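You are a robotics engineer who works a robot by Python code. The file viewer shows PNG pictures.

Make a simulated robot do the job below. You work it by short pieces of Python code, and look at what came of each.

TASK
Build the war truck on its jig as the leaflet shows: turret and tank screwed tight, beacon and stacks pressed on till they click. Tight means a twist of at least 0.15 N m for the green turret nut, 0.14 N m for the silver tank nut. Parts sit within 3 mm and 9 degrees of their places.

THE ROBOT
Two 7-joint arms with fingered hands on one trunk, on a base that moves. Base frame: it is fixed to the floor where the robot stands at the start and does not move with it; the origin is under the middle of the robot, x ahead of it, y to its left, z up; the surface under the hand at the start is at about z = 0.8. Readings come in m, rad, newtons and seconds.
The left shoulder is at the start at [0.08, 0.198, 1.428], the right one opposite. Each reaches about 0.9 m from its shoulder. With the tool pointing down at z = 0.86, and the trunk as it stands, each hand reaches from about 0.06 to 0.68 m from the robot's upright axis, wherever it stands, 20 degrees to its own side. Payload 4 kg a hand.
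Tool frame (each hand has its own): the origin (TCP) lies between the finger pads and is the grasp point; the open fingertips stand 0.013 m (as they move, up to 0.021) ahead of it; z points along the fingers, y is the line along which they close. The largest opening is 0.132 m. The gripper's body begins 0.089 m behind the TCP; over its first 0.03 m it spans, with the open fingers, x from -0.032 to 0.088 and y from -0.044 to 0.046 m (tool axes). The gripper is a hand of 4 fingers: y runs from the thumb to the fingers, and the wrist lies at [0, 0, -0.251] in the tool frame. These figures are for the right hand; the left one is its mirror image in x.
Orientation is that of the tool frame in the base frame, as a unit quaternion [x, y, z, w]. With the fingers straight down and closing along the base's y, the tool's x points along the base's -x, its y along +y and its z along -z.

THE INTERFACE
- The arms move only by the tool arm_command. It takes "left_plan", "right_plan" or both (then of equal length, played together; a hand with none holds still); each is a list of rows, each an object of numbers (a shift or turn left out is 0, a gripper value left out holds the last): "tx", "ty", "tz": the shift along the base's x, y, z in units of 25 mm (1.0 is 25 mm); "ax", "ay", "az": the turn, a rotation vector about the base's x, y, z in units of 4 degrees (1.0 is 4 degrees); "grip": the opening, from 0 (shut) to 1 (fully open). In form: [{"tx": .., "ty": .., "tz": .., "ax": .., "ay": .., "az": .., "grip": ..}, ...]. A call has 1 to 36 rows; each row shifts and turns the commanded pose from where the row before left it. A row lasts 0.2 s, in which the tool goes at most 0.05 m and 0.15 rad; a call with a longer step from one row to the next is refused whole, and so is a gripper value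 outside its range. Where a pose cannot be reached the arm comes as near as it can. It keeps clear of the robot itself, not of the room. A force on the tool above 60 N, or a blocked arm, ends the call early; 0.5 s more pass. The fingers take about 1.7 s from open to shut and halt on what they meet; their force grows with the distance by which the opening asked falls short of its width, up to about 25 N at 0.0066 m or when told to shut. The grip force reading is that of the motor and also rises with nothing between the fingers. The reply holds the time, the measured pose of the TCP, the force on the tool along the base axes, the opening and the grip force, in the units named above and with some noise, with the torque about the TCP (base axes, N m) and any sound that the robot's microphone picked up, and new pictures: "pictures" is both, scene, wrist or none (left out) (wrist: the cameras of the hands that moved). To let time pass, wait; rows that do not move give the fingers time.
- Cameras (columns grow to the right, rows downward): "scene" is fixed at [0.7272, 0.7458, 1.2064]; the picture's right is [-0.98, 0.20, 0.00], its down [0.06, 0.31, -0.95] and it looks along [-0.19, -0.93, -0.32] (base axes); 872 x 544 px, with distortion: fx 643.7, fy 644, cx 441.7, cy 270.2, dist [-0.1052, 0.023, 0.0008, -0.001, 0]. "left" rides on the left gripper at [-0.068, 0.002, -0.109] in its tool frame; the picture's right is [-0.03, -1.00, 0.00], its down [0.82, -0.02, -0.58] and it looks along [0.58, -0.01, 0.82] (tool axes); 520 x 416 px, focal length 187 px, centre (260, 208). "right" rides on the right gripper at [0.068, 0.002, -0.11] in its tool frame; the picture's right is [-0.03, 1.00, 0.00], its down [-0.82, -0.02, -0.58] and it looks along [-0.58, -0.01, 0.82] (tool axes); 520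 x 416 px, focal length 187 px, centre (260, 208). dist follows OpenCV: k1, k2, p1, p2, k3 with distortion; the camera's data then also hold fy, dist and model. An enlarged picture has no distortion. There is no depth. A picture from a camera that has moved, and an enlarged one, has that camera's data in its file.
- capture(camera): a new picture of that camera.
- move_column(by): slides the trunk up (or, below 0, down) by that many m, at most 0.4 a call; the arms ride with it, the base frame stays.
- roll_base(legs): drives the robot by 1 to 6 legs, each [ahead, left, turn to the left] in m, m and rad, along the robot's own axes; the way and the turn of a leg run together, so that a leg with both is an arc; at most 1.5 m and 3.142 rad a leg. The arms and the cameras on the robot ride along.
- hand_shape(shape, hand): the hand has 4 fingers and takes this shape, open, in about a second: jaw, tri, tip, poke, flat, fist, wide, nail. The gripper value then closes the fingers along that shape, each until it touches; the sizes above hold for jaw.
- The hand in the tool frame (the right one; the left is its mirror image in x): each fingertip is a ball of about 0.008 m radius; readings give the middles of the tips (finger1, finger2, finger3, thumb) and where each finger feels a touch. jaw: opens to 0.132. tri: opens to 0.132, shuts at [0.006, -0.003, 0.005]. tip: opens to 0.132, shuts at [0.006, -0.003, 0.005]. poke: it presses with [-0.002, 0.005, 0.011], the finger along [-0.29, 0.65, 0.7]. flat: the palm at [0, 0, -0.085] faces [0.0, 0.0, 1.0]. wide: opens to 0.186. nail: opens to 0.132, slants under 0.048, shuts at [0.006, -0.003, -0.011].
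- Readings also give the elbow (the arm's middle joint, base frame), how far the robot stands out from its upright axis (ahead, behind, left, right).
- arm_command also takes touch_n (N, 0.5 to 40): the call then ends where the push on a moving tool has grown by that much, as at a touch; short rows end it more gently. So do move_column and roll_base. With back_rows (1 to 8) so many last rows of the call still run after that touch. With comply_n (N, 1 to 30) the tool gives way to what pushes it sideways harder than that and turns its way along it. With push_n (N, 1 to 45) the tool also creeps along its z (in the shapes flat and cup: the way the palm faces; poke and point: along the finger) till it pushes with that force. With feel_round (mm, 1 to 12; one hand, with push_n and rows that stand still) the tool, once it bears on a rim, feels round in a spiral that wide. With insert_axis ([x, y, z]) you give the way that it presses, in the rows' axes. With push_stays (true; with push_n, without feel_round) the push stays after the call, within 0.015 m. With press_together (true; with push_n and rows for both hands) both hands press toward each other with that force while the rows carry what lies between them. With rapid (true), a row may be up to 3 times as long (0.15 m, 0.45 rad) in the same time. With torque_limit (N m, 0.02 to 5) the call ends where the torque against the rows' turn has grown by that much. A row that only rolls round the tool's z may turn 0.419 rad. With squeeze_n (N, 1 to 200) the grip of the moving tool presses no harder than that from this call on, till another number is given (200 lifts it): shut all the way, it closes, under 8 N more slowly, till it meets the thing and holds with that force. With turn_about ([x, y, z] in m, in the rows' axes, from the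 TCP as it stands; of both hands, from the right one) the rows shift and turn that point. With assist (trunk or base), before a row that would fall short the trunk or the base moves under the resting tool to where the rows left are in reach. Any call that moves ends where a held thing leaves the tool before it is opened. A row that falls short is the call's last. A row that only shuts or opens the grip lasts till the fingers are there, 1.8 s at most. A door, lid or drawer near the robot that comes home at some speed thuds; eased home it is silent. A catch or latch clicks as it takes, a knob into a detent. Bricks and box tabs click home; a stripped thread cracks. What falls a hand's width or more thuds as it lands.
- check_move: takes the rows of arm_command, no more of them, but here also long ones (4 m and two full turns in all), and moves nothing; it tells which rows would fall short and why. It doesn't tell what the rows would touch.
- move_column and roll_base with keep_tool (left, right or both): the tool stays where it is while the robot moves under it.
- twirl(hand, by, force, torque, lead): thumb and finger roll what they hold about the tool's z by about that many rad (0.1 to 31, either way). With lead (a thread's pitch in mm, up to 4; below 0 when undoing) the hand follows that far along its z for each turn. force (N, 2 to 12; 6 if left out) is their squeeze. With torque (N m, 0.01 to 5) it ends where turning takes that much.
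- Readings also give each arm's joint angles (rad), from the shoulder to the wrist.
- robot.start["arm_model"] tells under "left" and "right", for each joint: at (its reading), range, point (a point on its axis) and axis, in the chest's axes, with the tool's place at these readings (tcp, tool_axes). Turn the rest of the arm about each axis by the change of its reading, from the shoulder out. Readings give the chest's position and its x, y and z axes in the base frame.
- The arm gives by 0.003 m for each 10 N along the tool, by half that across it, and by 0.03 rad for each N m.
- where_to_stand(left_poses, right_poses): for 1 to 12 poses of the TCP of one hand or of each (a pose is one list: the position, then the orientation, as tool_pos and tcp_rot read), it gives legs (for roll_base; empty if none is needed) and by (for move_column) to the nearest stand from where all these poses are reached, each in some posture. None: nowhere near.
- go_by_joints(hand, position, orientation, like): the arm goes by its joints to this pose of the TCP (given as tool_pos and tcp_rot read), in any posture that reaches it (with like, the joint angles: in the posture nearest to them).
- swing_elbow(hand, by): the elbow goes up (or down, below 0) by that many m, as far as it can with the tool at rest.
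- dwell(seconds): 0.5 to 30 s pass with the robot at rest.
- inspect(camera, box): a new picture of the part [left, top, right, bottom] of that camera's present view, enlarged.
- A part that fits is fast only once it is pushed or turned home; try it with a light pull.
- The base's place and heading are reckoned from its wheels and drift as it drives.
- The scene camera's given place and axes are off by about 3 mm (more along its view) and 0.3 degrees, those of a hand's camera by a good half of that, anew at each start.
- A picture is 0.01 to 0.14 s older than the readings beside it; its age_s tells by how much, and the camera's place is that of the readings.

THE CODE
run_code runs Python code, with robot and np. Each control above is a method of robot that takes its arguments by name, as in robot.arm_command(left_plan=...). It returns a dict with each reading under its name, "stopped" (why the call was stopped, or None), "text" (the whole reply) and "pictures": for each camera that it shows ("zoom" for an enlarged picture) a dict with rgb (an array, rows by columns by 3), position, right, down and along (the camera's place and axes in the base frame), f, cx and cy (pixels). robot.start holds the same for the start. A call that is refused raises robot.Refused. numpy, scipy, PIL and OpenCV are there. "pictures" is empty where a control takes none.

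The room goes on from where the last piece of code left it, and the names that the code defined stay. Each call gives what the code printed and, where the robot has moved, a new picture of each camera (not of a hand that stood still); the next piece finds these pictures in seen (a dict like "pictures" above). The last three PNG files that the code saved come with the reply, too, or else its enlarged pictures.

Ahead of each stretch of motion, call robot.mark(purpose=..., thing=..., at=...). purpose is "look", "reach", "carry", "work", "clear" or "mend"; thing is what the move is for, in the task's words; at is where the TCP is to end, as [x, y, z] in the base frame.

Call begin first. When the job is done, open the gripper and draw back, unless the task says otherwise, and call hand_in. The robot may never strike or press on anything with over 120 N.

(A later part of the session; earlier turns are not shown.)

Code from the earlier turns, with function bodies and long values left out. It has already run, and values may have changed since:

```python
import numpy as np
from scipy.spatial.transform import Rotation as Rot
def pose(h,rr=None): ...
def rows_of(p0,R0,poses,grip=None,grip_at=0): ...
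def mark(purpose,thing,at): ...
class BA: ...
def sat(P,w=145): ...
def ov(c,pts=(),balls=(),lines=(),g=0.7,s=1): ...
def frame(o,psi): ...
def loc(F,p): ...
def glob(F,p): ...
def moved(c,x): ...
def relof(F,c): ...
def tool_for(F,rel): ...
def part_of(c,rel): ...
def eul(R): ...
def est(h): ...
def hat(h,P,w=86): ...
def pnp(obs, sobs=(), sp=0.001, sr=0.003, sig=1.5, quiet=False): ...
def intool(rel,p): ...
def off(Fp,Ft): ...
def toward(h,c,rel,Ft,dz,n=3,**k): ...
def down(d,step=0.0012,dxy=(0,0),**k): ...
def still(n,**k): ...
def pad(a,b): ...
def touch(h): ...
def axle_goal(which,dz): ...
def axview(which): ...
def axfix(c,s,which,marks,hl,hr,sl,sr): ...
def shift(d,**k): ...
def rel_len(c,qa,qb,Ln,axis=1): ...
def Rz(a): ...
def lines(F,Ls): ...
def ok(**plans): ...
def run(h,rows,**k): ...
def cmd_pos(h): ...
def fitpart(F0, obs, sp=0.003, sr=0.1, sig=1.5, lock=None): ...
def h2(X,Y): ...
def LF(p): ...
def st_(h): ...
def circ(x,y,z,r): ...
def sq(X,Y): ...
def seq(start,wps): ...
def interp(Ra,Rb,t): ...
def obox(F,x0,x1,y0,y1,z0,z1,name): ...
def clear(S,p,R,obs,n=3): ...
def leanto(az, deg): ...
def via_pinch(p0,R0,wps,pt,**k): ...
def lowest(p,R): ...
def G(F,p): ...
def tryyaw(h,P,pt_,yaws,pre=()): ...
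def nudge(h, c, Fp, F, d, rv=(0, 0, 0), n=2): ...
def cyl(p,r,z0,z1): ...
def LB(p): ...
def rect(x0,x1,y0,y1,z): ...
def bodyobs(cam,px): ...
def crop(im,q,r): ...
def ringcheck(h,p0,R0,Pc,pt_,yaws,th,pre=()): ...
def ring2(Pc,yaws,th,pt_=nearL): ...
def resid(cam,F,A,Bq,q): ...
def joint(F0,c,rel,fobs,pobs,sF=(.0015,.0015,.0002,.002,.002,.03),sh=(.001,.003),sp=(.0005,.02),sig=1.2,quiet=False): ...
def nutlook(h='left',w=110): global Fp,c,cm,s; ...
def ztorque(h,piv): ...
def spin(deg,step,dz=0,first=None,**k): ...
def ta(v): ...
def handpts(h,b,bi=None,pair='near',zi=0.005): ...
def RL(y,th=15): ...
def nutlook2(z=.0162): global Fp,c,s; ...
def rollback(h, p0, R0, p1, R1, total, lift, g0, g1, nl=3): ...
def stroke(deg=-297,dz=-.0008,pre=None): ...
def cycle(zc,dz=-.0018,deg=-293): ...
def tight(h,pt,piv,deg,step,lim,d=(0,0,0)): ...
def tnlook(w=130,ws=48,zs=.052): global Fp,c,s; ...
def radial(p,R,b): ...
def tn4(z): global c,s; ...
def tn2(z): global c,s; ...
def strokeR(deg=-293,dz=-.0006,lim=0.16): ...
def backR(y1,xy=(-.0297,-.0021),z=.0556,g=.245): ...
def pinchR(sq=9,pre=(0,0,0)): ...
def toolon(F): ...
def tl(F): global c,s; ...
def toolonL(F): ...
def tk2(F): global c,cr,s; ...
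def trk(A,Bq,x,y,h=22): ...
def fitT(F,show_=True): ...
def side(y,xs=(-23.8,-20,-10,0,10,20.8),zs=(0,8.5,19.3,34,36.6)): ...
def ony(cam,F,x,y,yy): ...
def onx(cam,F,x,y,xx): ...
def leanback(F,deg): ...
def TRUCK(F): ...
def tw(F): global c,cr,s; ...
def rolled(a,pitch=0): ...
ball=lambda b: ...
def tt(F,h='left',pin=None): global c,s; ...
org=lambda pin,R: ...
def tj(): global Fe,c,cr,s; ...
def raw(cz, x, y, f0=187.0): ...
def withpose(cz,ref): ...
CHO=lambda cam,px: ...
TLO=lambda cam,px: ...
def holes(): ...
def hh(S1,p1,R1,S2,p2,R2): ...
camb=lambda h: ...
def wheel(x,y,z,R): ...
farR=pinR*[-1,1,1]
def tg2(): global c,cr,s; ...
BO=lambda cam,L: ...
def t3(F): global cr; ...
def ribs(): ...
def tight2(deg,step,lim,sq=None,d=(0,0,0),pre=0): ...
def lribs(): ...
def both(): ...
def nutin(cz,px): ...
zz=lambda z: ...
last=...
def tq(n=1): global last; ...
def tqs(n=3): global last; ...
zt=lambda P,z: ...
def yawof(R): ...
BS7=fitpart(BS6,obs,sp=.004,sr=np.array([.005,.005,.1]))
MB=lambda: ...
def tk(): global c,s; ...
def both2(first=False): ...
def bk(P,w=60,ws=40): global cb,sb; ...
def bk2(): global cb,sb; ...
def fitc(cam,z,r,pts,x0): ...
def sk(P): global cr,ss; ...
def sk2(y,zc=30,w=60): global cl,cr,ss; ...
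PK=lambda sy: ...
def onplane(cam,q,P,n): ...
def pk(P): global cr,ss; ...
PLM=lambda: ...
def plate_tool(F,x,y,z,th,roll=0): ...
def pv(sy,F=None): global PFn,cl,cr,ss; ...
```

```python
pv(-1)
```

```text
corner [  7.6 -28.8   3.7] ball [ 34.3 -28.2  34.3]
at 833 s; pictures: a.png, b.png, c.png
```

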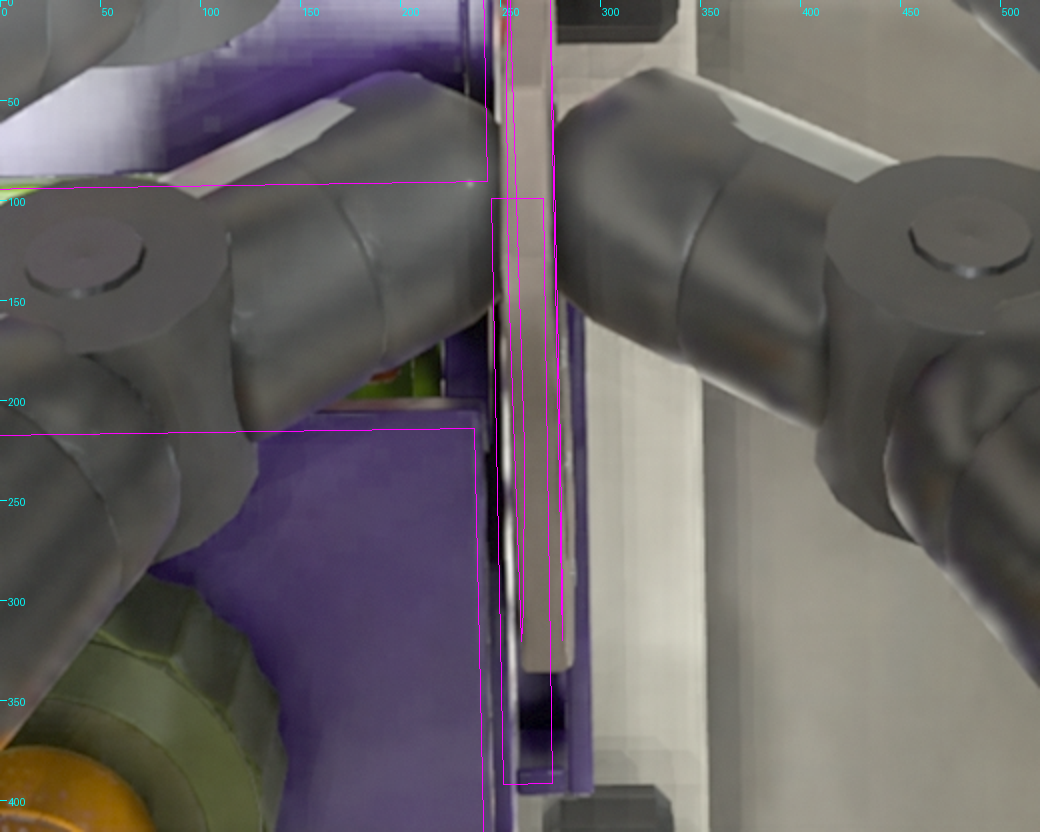

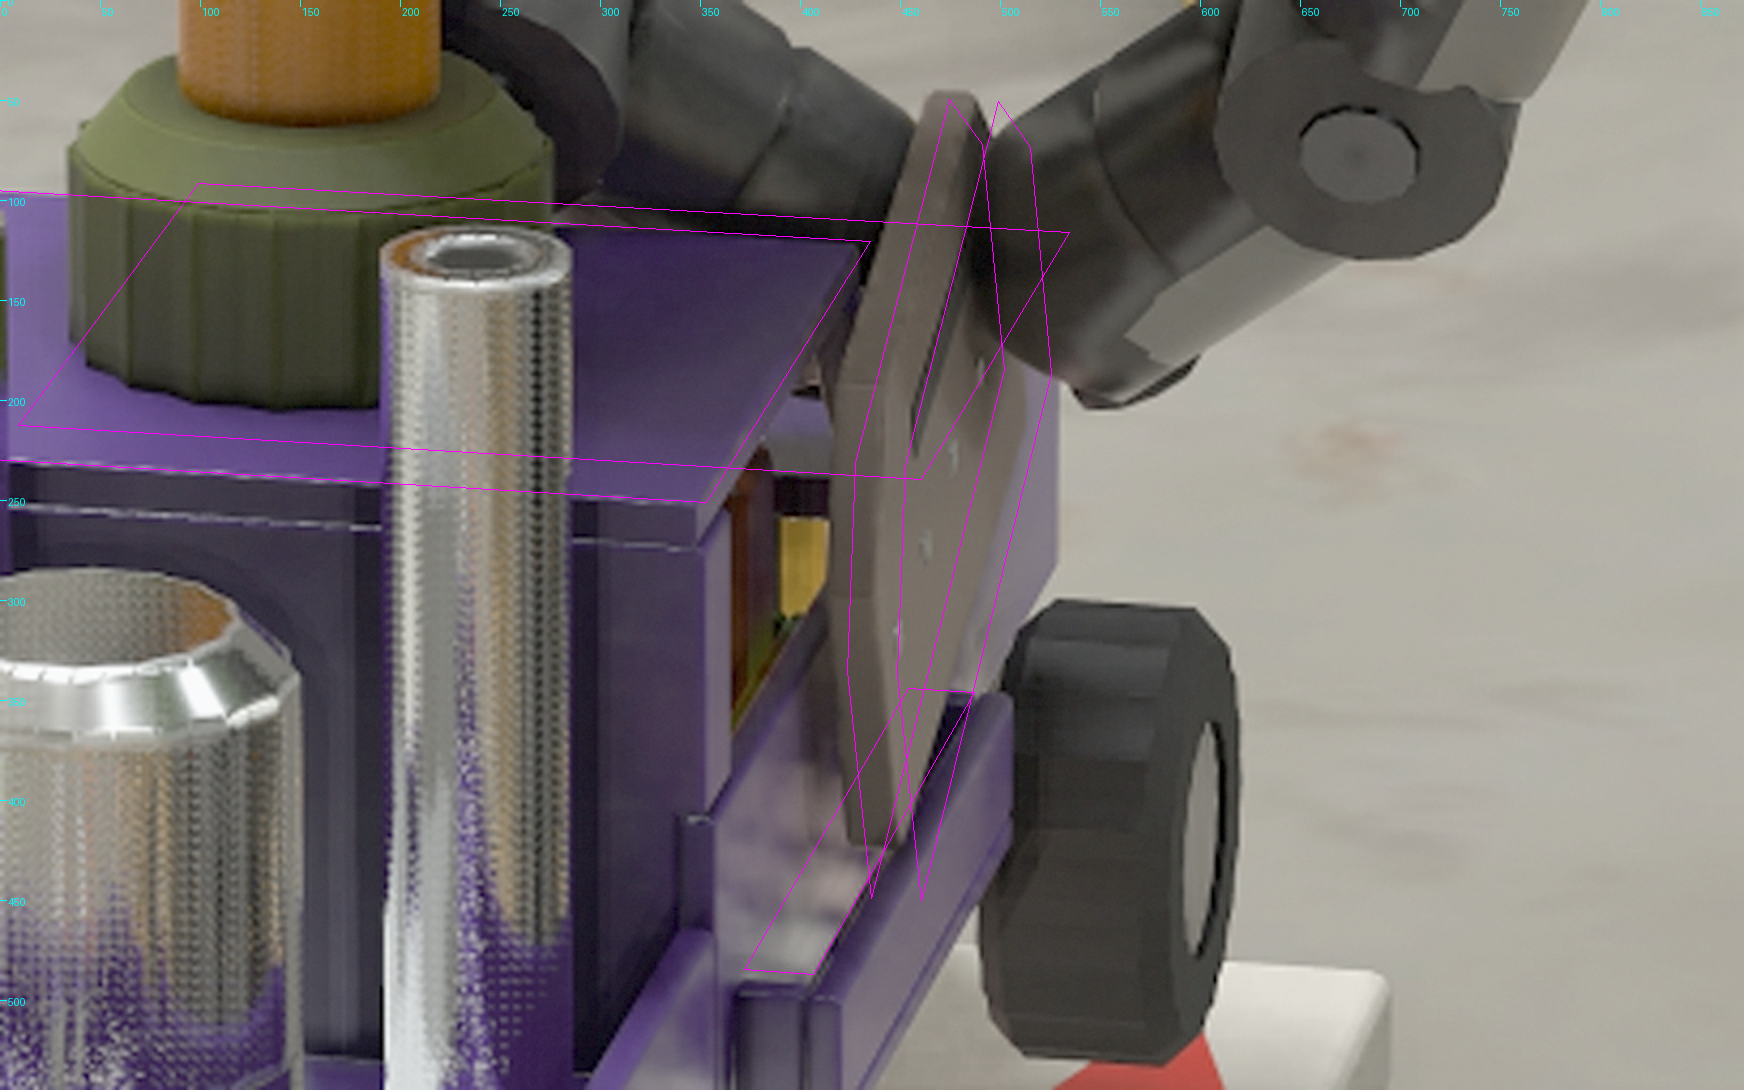

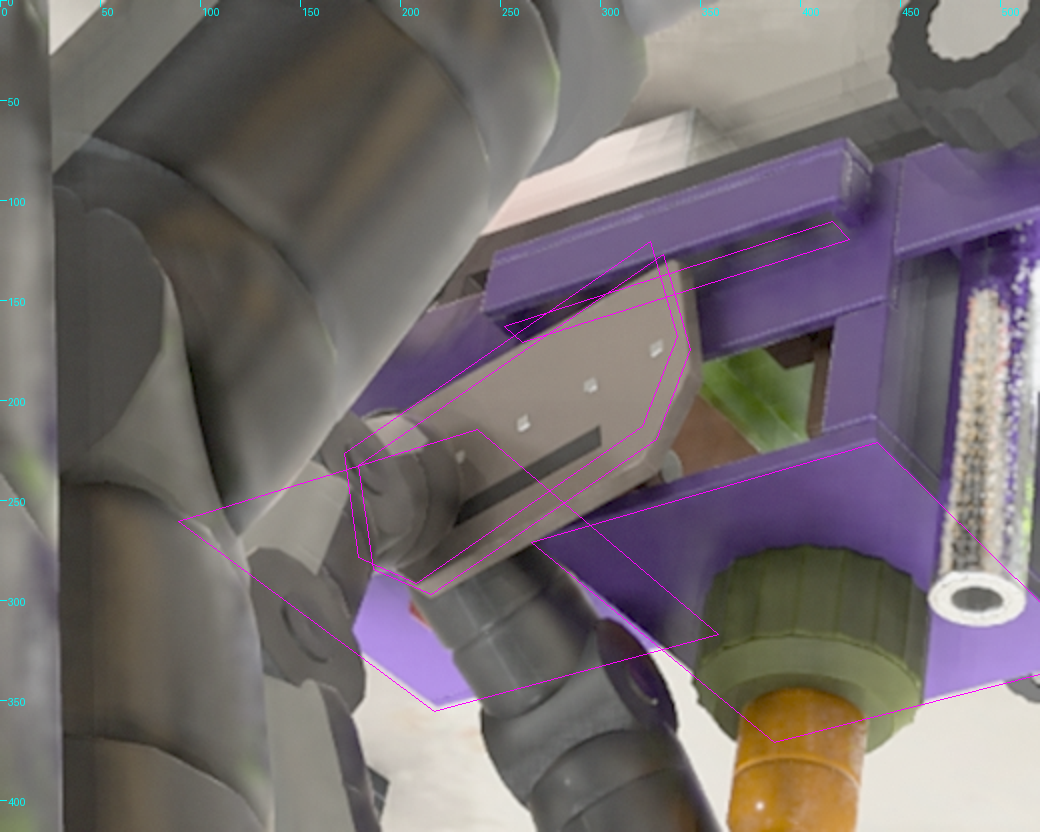

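```python
Pc=G(BS7,[4,-28,8.5])
s1=sat(Pc,18);ov(s1,s=1,g=.5).save('a.png')
c1=hat('right',G(BS7,[-5,-27,12]),30);ov(c1,s=2,g=.55).save('b.png')
c2=hat('left',Pc,30);ov(c2,s=2,g=.55).save('c.png')
print(loc(BS7,s1['position'])*1000,loc(BS7,c1['position'])*1000,loc(BS7,c2['position'])*1000)
print(pose('right'),cmd_pos('right'))
```

```text
[-937.8134 -212.9289  354.1647] [ 70.4619 -29.7381 176.8299] [-170.3912 -237.6899  202.9935]
(array([ 0.5596, -0.0123,  0.8996]), array([[ 0.0179, -0.9998, -0.0078],
       [-0.9185, -0.0134, -0.3951],
       [ 0.3949,  0.0142, -0.9186]])) [ 0.5588 -0.0127  0.8987]
at 833 s; pictures: scene, a.png, b.png, c.png
```

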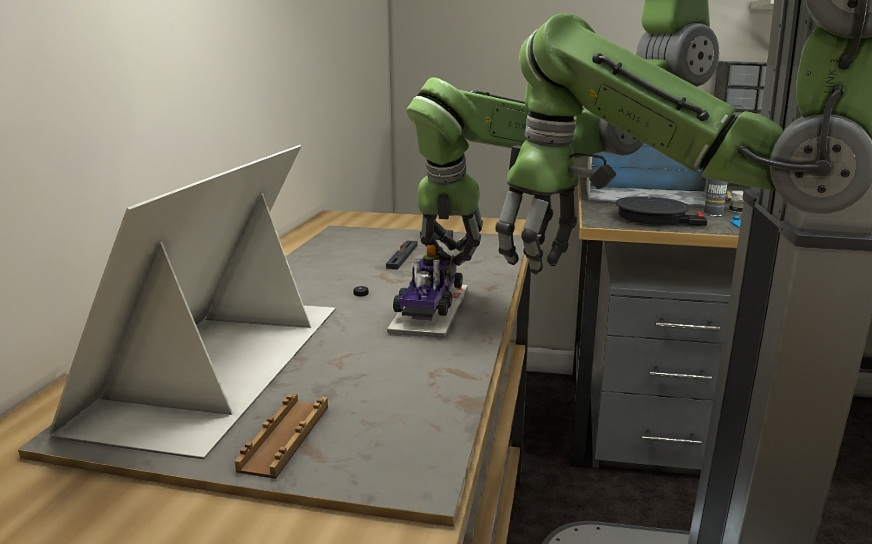

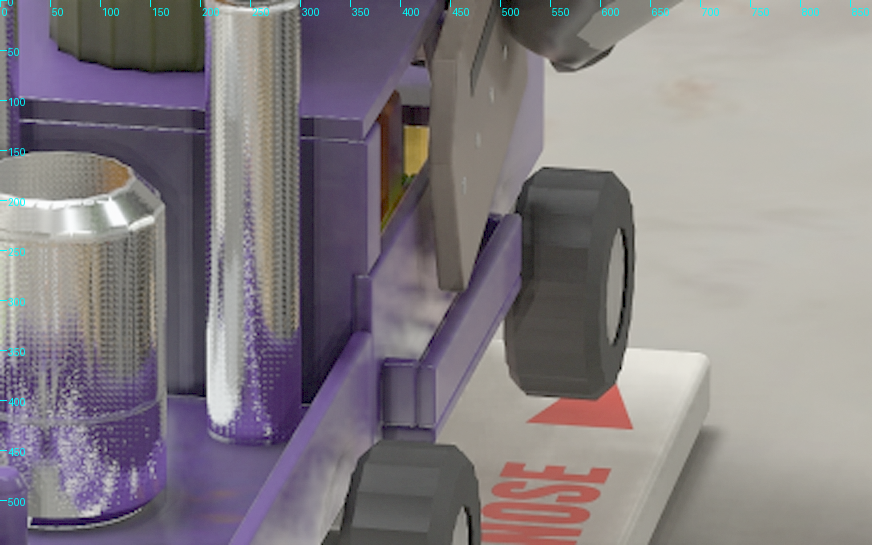

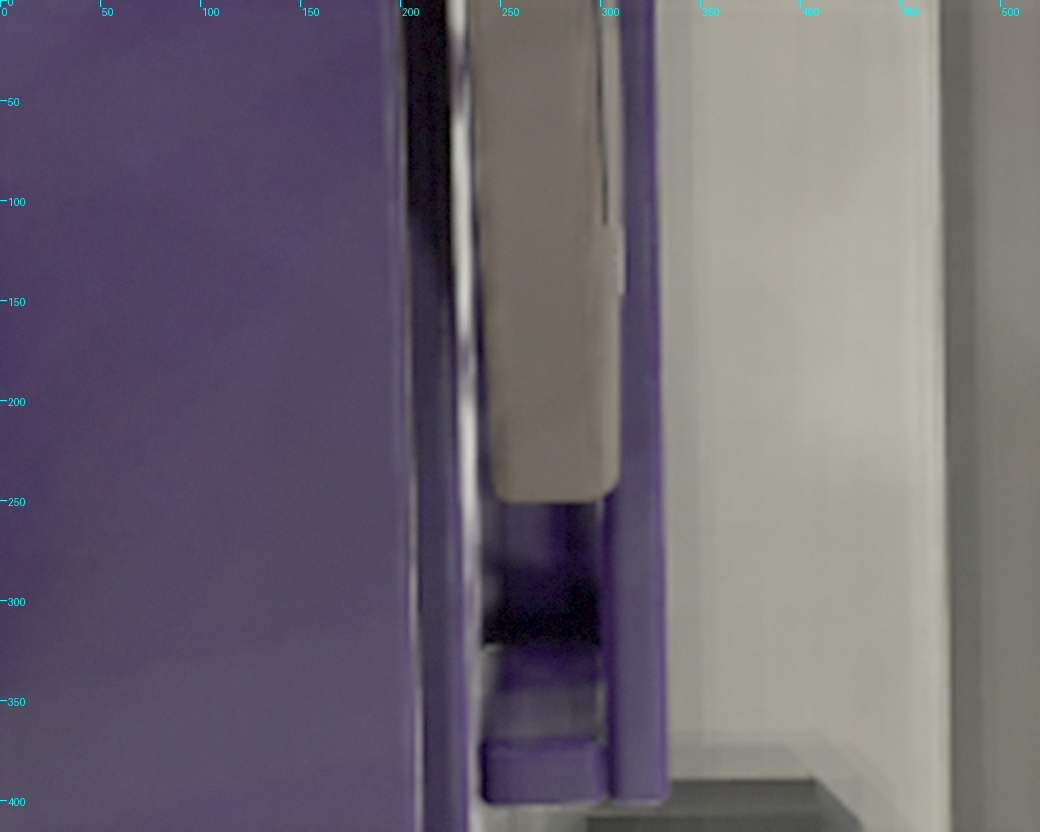

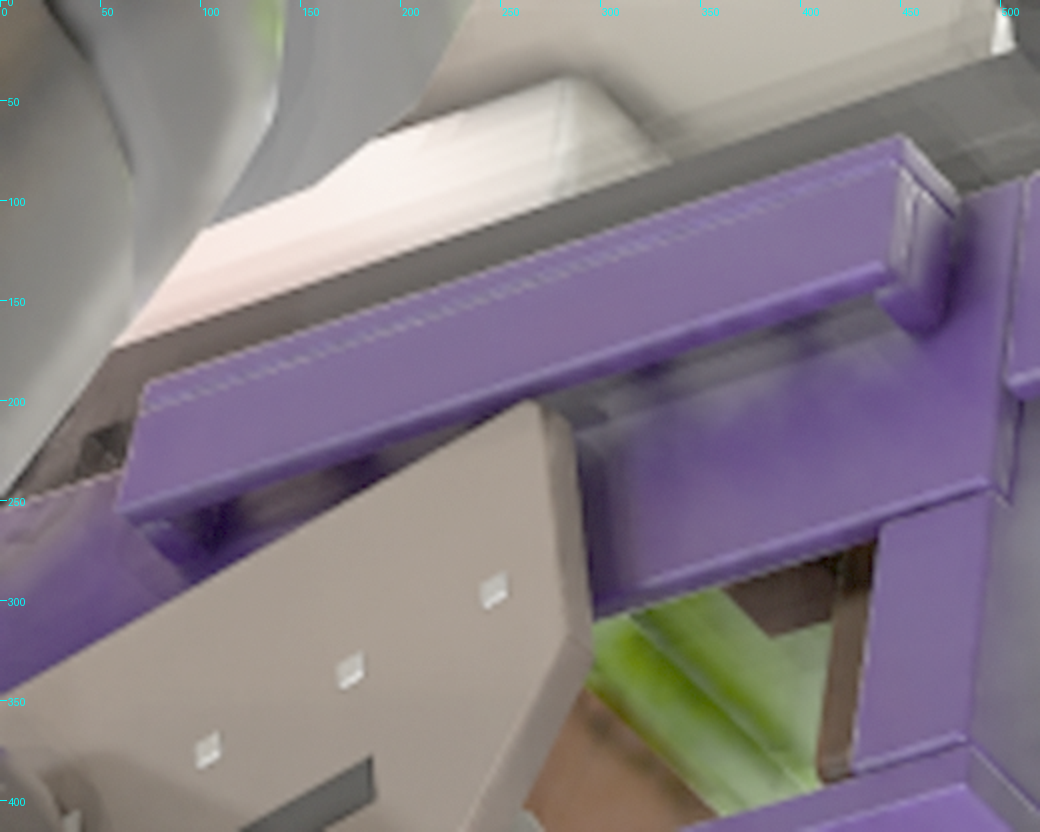

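```python
p0,R0=pose('right')
mark('carry','armour plate',p0+np.array([0.001,0,0]))
ax=BS7[1][:,0]
# roll about body x so that the bottom goes inboard (+y): rotation +x takes -z to +y
R1=Rot.from_rotvec(ax*np.radians(0.8)).as_matrix()@R0
pb=p0+R0@farR
ps=via_pinch(p0,R0,[(pb+BS7[1]@np.array([0,0.0008,0.0002]),R1)],farR,n=2)
run('right',rows_of(p0,R0,ps)+still(1))
s1=sat(Pc,18);ov(s1,s=1,g=.5).save('a.png')
c1=hat('right',G(BS7,[-5,-27,12]),30);ov(c1,s=2,g=.55).save('b.png')
c2=hat('left',Pc,30);ov(c2,s=2,g=.55).save('c.png')
print(cmd_pos('right'))
```

```text
t 834.1 stopped: None
right [ 0.559  -0.0148  0.8999] yaw,pitch,roll [ 90.6  -0.2 -23.2] F [ 0.3 -0.4  0.1] M [0.05 0.03 0.  ] w 0.0 gf 4.0 q [-0.65 -0.26  0.94  1.09  1.67  2.67 -0.59]
["right joints allow a turn about the tool's z of: [3.665, -2.793]"]
[ 0.5595 -0.0126  0.899 ]
at 834 s; pictures: scene, a.png, b.png, c.png
```

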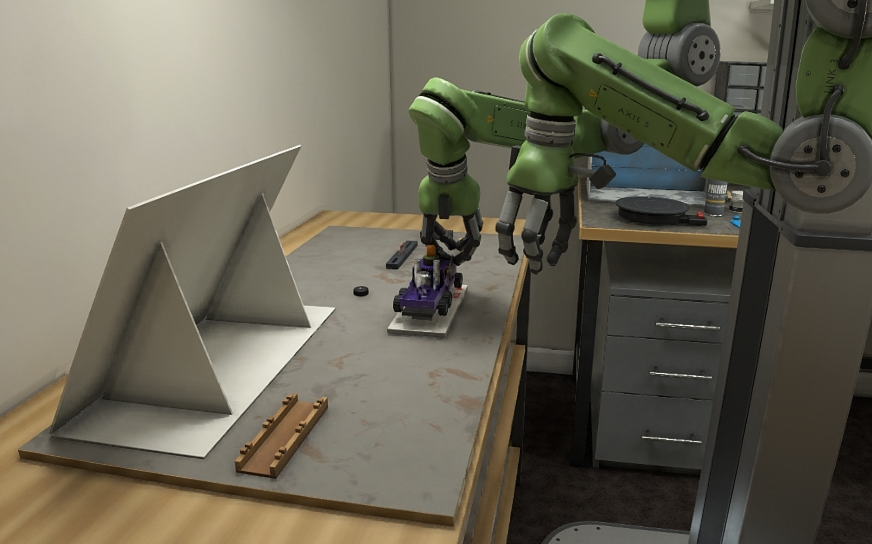

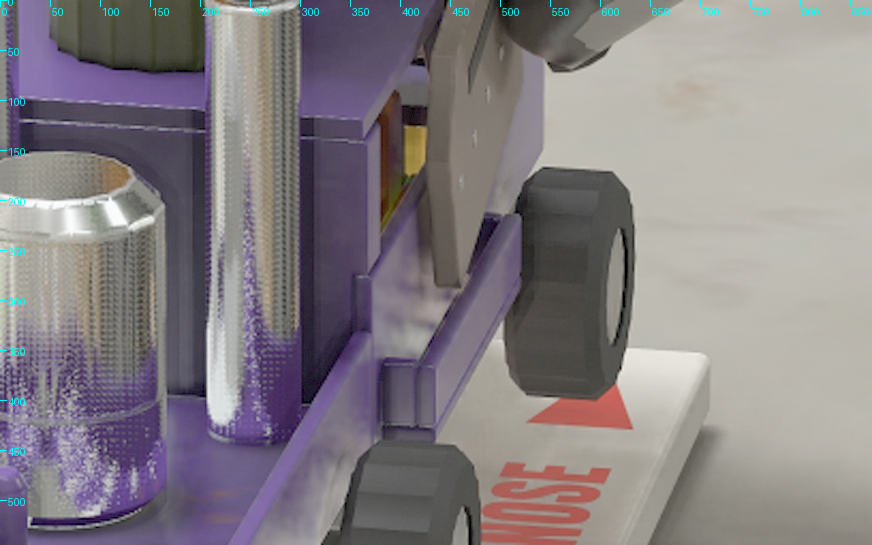

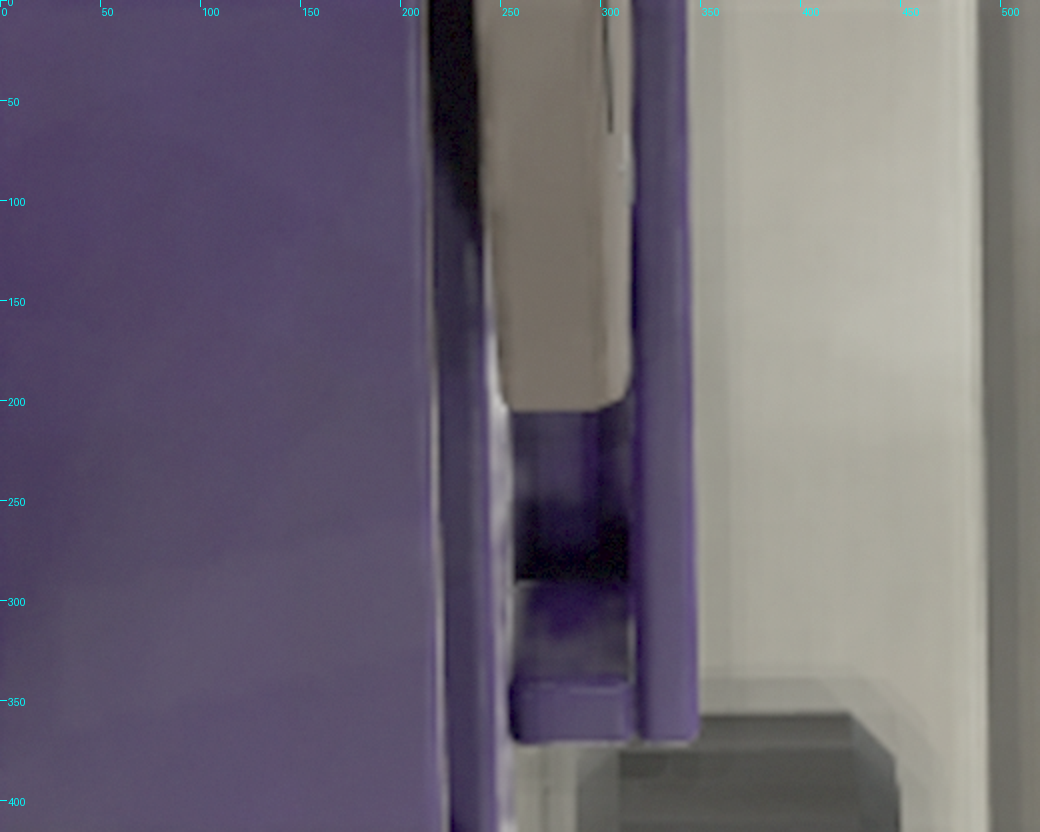

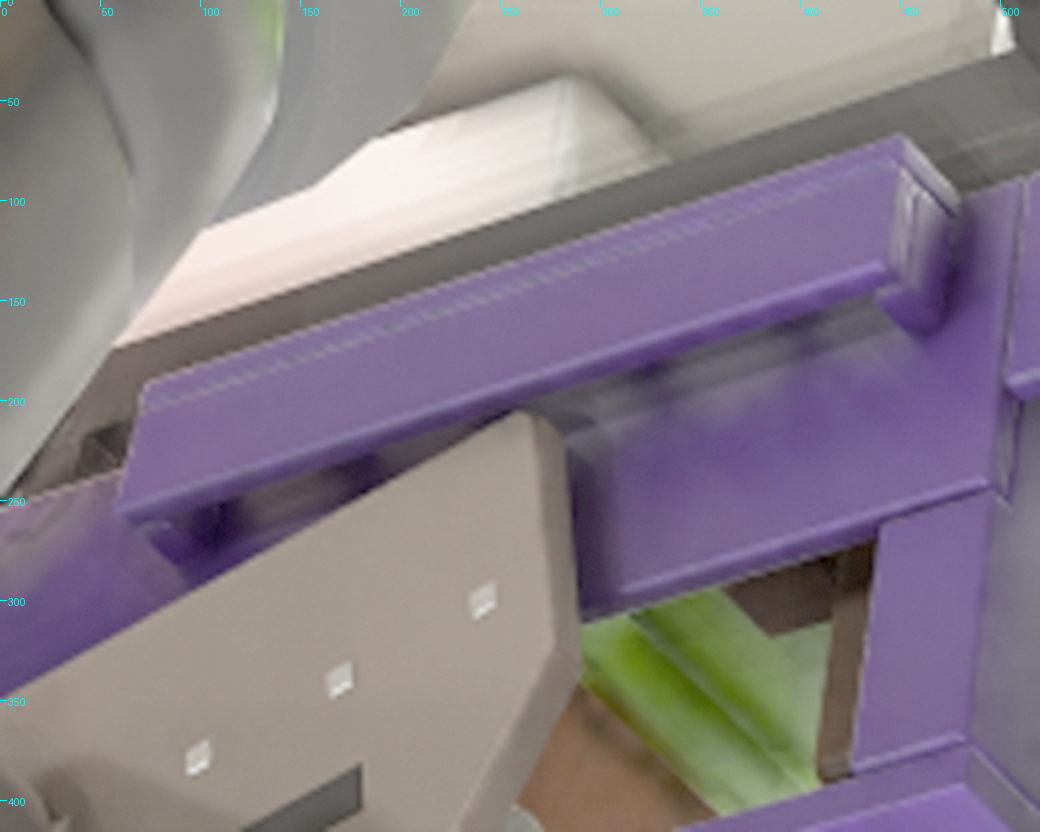

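```python
p0,R0=pose('right')
R1=Rot.from_rotvec(BS7[1]@np.radians([0.4,0,-0.9])).as_matrix()@R0
pb=p0+R0@farR
ps=via_pinch(p0,R0,[(pb,R1)],farR,n=1)
run('right',rows_of(p0,R0,ps)+still(1))
def pz(P=Pc):
    global s1,c1,c2
    s1=sat(P,18);ov(s1,s=1,g=.5).save('a.png')
    c1=hat('right',G(BS7,[2,-27,12]),30);ov(c1,s=2,g=.55).save('b.png')
    c2=hat('left',P,30);ov(c2,s=2,g=.55).save('c.png')
pz()
print(cmd_pos('right'))
```

```text
t 834.6 stopped: None
right [ 0.5578 -0.0124  0.8995] yaw,pitch,roll [ 89.5  -0.2 -23.5] F [-0.4  0.   0.1] M [ 0.06 -0.01  0.02] w 0.0 gf 3.8 q [-0.66 -0.26  0.94  1.09  1.66  2.68 -0.57]
["right joints allow a turn about the tool's z of: [3.665, -2.793]"]
[ 0.5592 -0.0127  0.899 ]
at 835 s; pictures: scene, a.png, b.png, c.png
```

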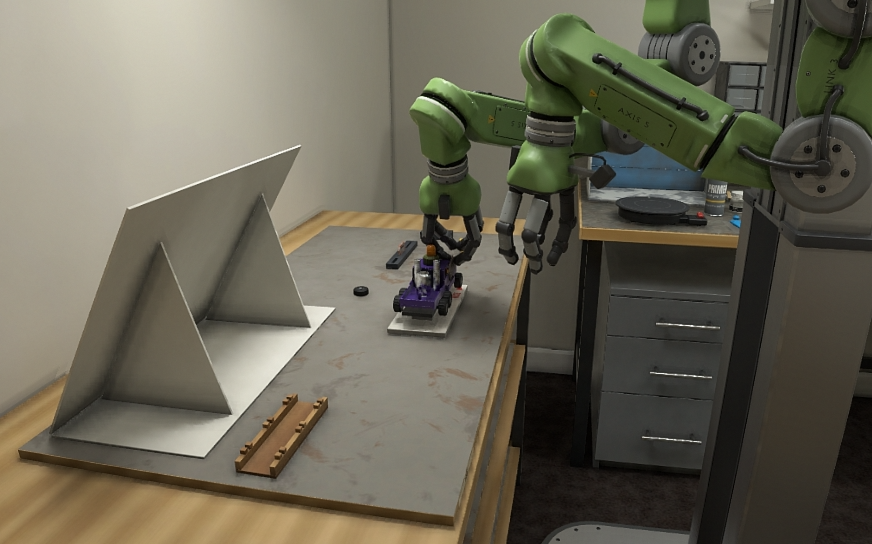

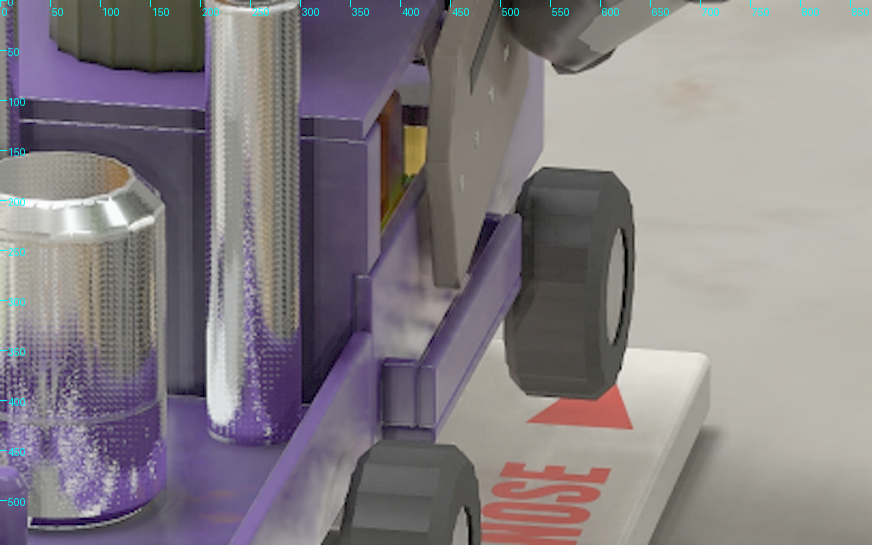

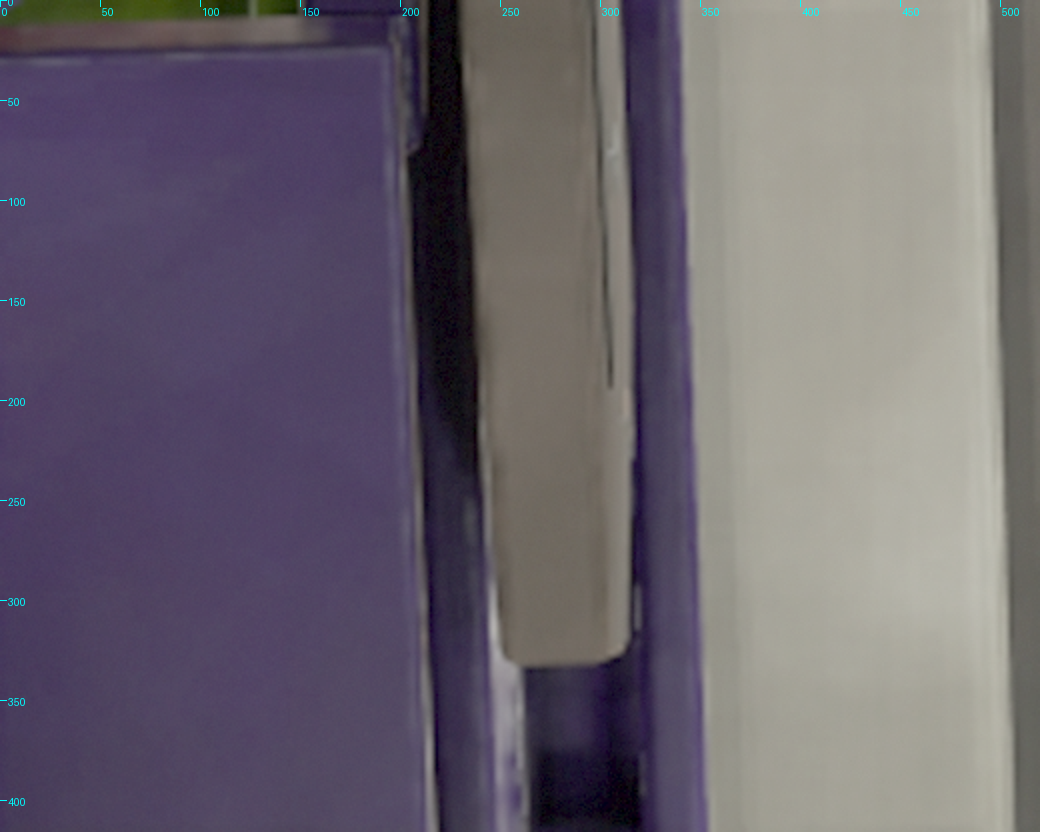

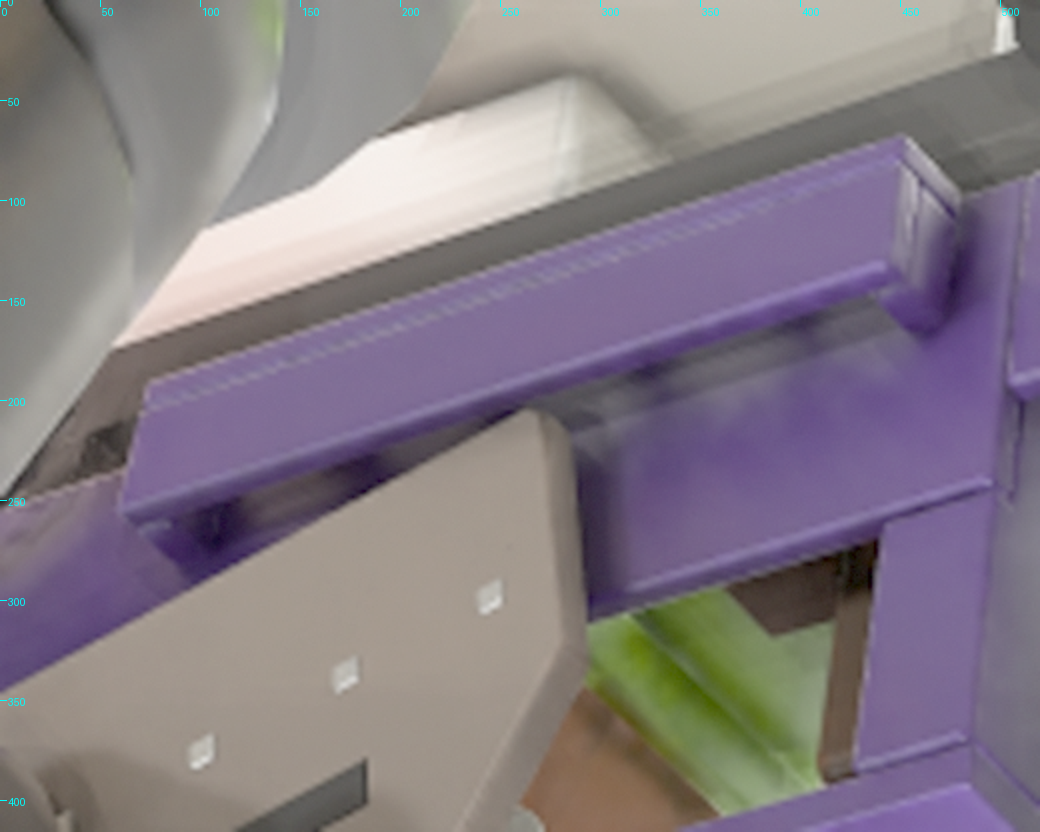

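```python
c1=hat('right',G(BS7,[44,-27,22]),34);ov(c1,s=2,g=.5).save('a.png')
c3=hat('right',G(BS7,[22,-27,19]),34);ov(c3,s=2,g=.45).save('b.png')
s1=sat(G(BS7,[25,-24,32]),22);ov(s1,s=2,g=.5).save('c.png')
print(loc(BS7,c1['position'])*1000)
print(last['text'])
```

```text
[ 70.4105 -34.4442 175.8036]
time: 834.6
left_tool_pos: [0.4536, -0.002, 0.9572]
left_tcp_rot: [0.902, -0.428, 0.046, 0.024]
left_wrist_force: [0.6, 1.4, 0.0]
left_moment: [0.0, -0.03, -0.01]
left_gripper_width: 0.0234
left_grip_force: 0.0
left_shape: tip
left_fingertips: [[-0.0179, 0.0204, 0.0048], [0.0187, 0.02, 0.0045], [0.0173, -0.0196, 0.005], [-0.0191, -0.02, 0.0052]]
left_joint angles: [-0.323, -0.981, 0.834, 2.157, 2.211, 2.459, 0.454]
left_elbow: [0.2197, 0.2098, 1.1091]
right_tool_pos: [0.5096, -0.2271, 0.8995]
right_tcp_rot: [-0.539, 0.817, -0.115, -0.168]
right_wrist_force: [-0.4, 0.2, 0.1]
right_moment: [0.05, -0.03, 0.02]
right_gripper_width: 0.0
right_grip_force: 3.8
right_shape: jaw
right_fingertips: [[0.0186, 0.0051, 0.0053], [-0.0181, 0.0084, 0.0048], [-0.0173, -0.0078, 0.0046], [0.0189, -0.0069, 0.0053]]
right_touch: [-, [-0.0196, 0.0028, 0.0049], [-0.0188, -0.0011, 0.0054], -]
right_joint angles: [-0.661, -0.255, 0.937, 1.089, 1.656, 2.677, -0.569]
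right_elbow: [0.2518, -0.2158, 1.1058]
right joints allow a turn about the tool's z of: [3.665, -2.793]
trunk travel left (down, up): [-0.781, 0.059]
robot x, y, heading: [0.1644, -0.024, -0.395]
stands out: [0.454, 0.275, 0.312, 0.306]
chest position: [0.1663, -0.0267, 1.3745]
chest axes: [[0.924, -0.3825, -0.0006], [0.3825, 0.924, -0.0004], [0.0007, 0.0002, 1.0]]
at 835 s; pictures: a.png, b.png, c.png
```

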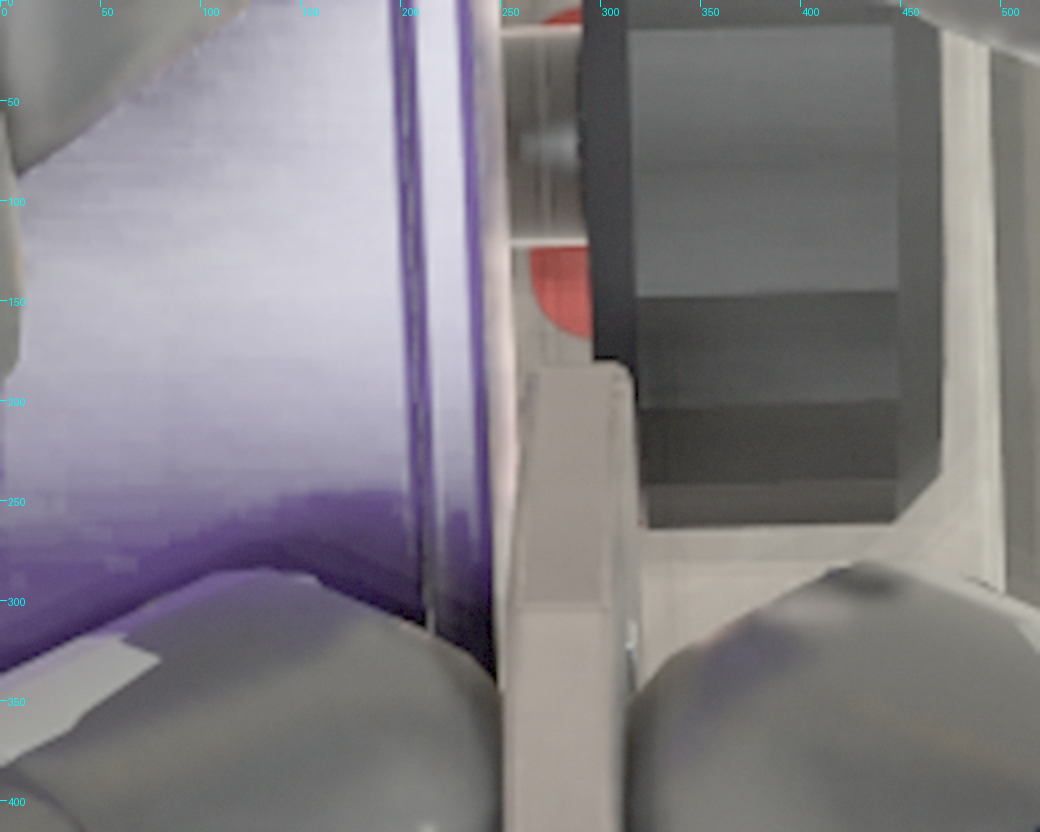

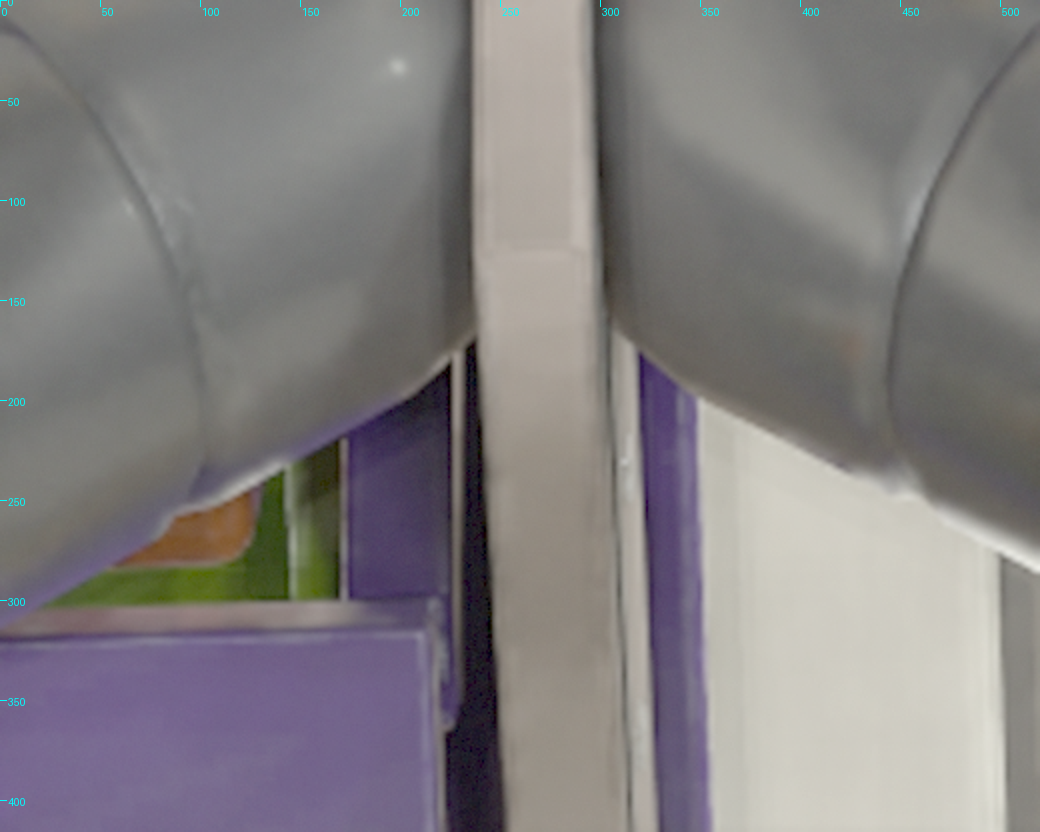

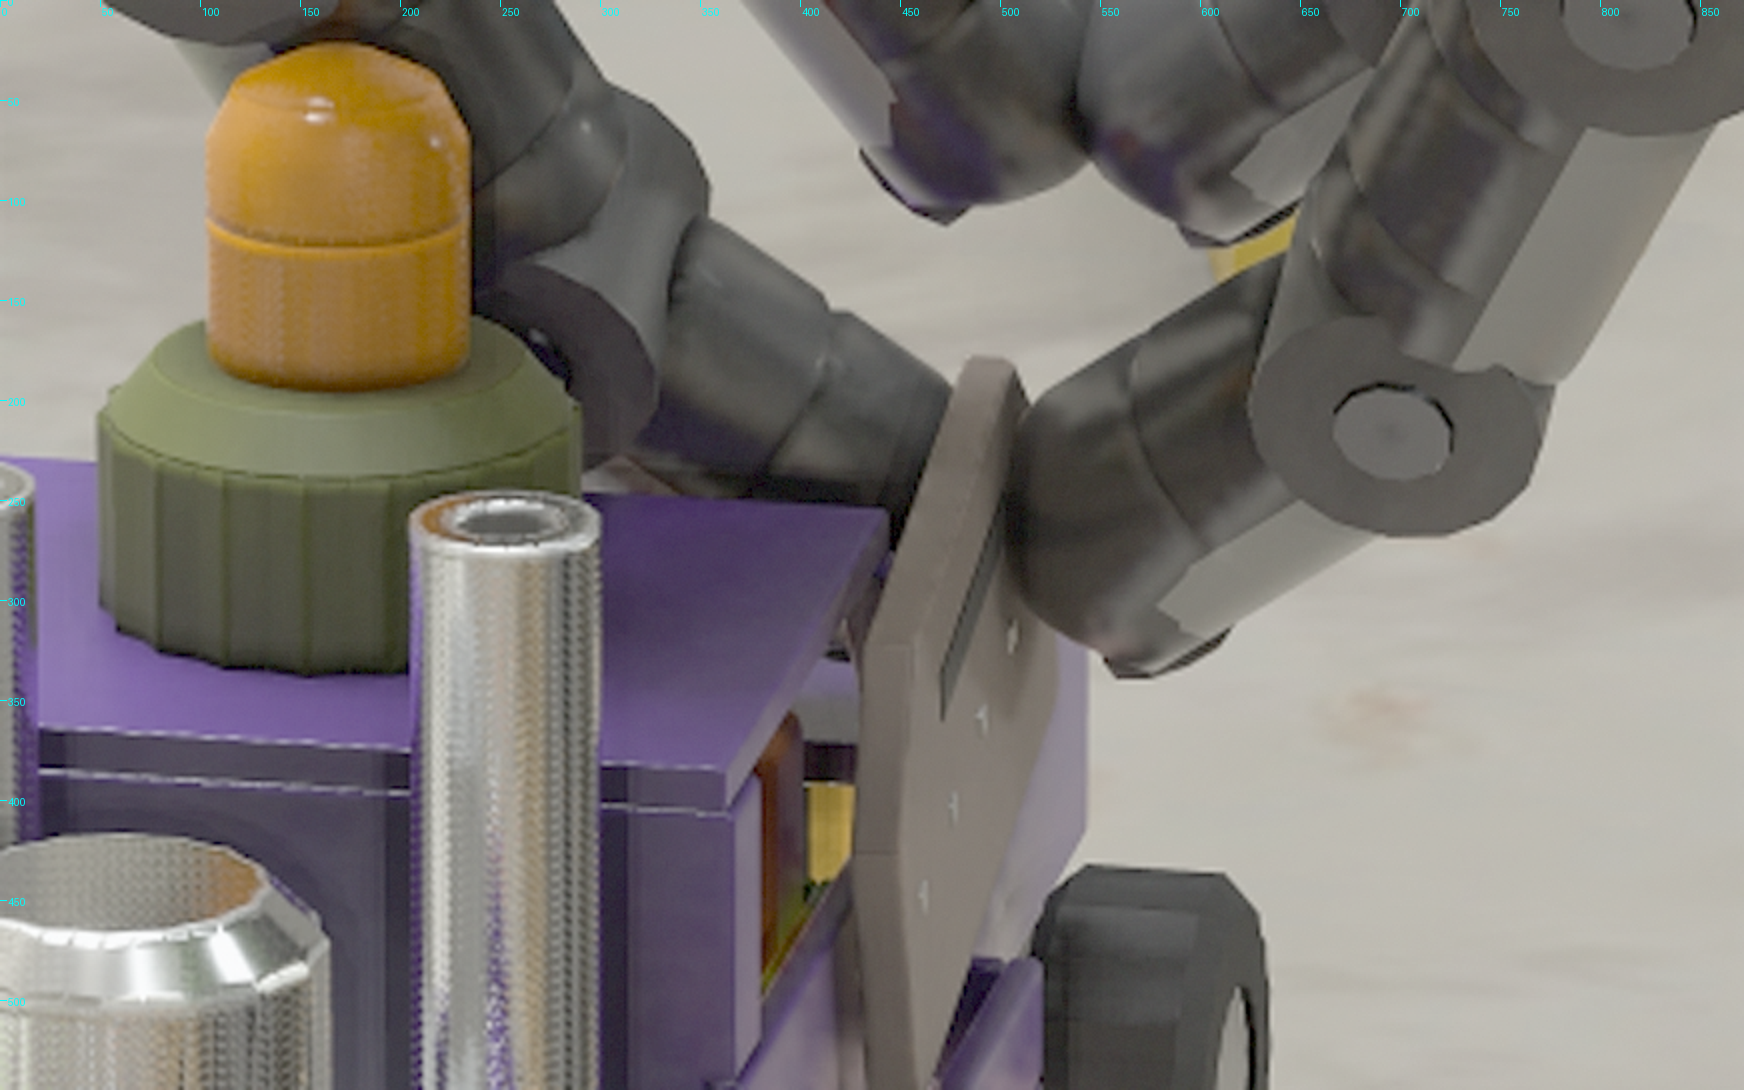

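```python
run('right',[shift(BS7[1]@np.array([0,0.0007,0]))]+still(1))
pz()
print(cmd_pos('right'))
```

```text
t 835.1 stopped: None
right [ 0.5592 -0.0117  0.8983] yaw,pitch,roll [ 89.5  -0.2 -23.5] F [-0.4  0.3  1.1] M [0.05 0.02 0.04] w 0.0 gf 4.2 q [-0.66 -0.25  0.94  1.09  1.66  2.68 -0.57]
["right joints allow a turn about the tool's z of: [3.665, -2.793]"]
[ 0.5599 -0.0127  0.899 ]
at 835 s; pictures: scene, a.png, b.png, c.png
```

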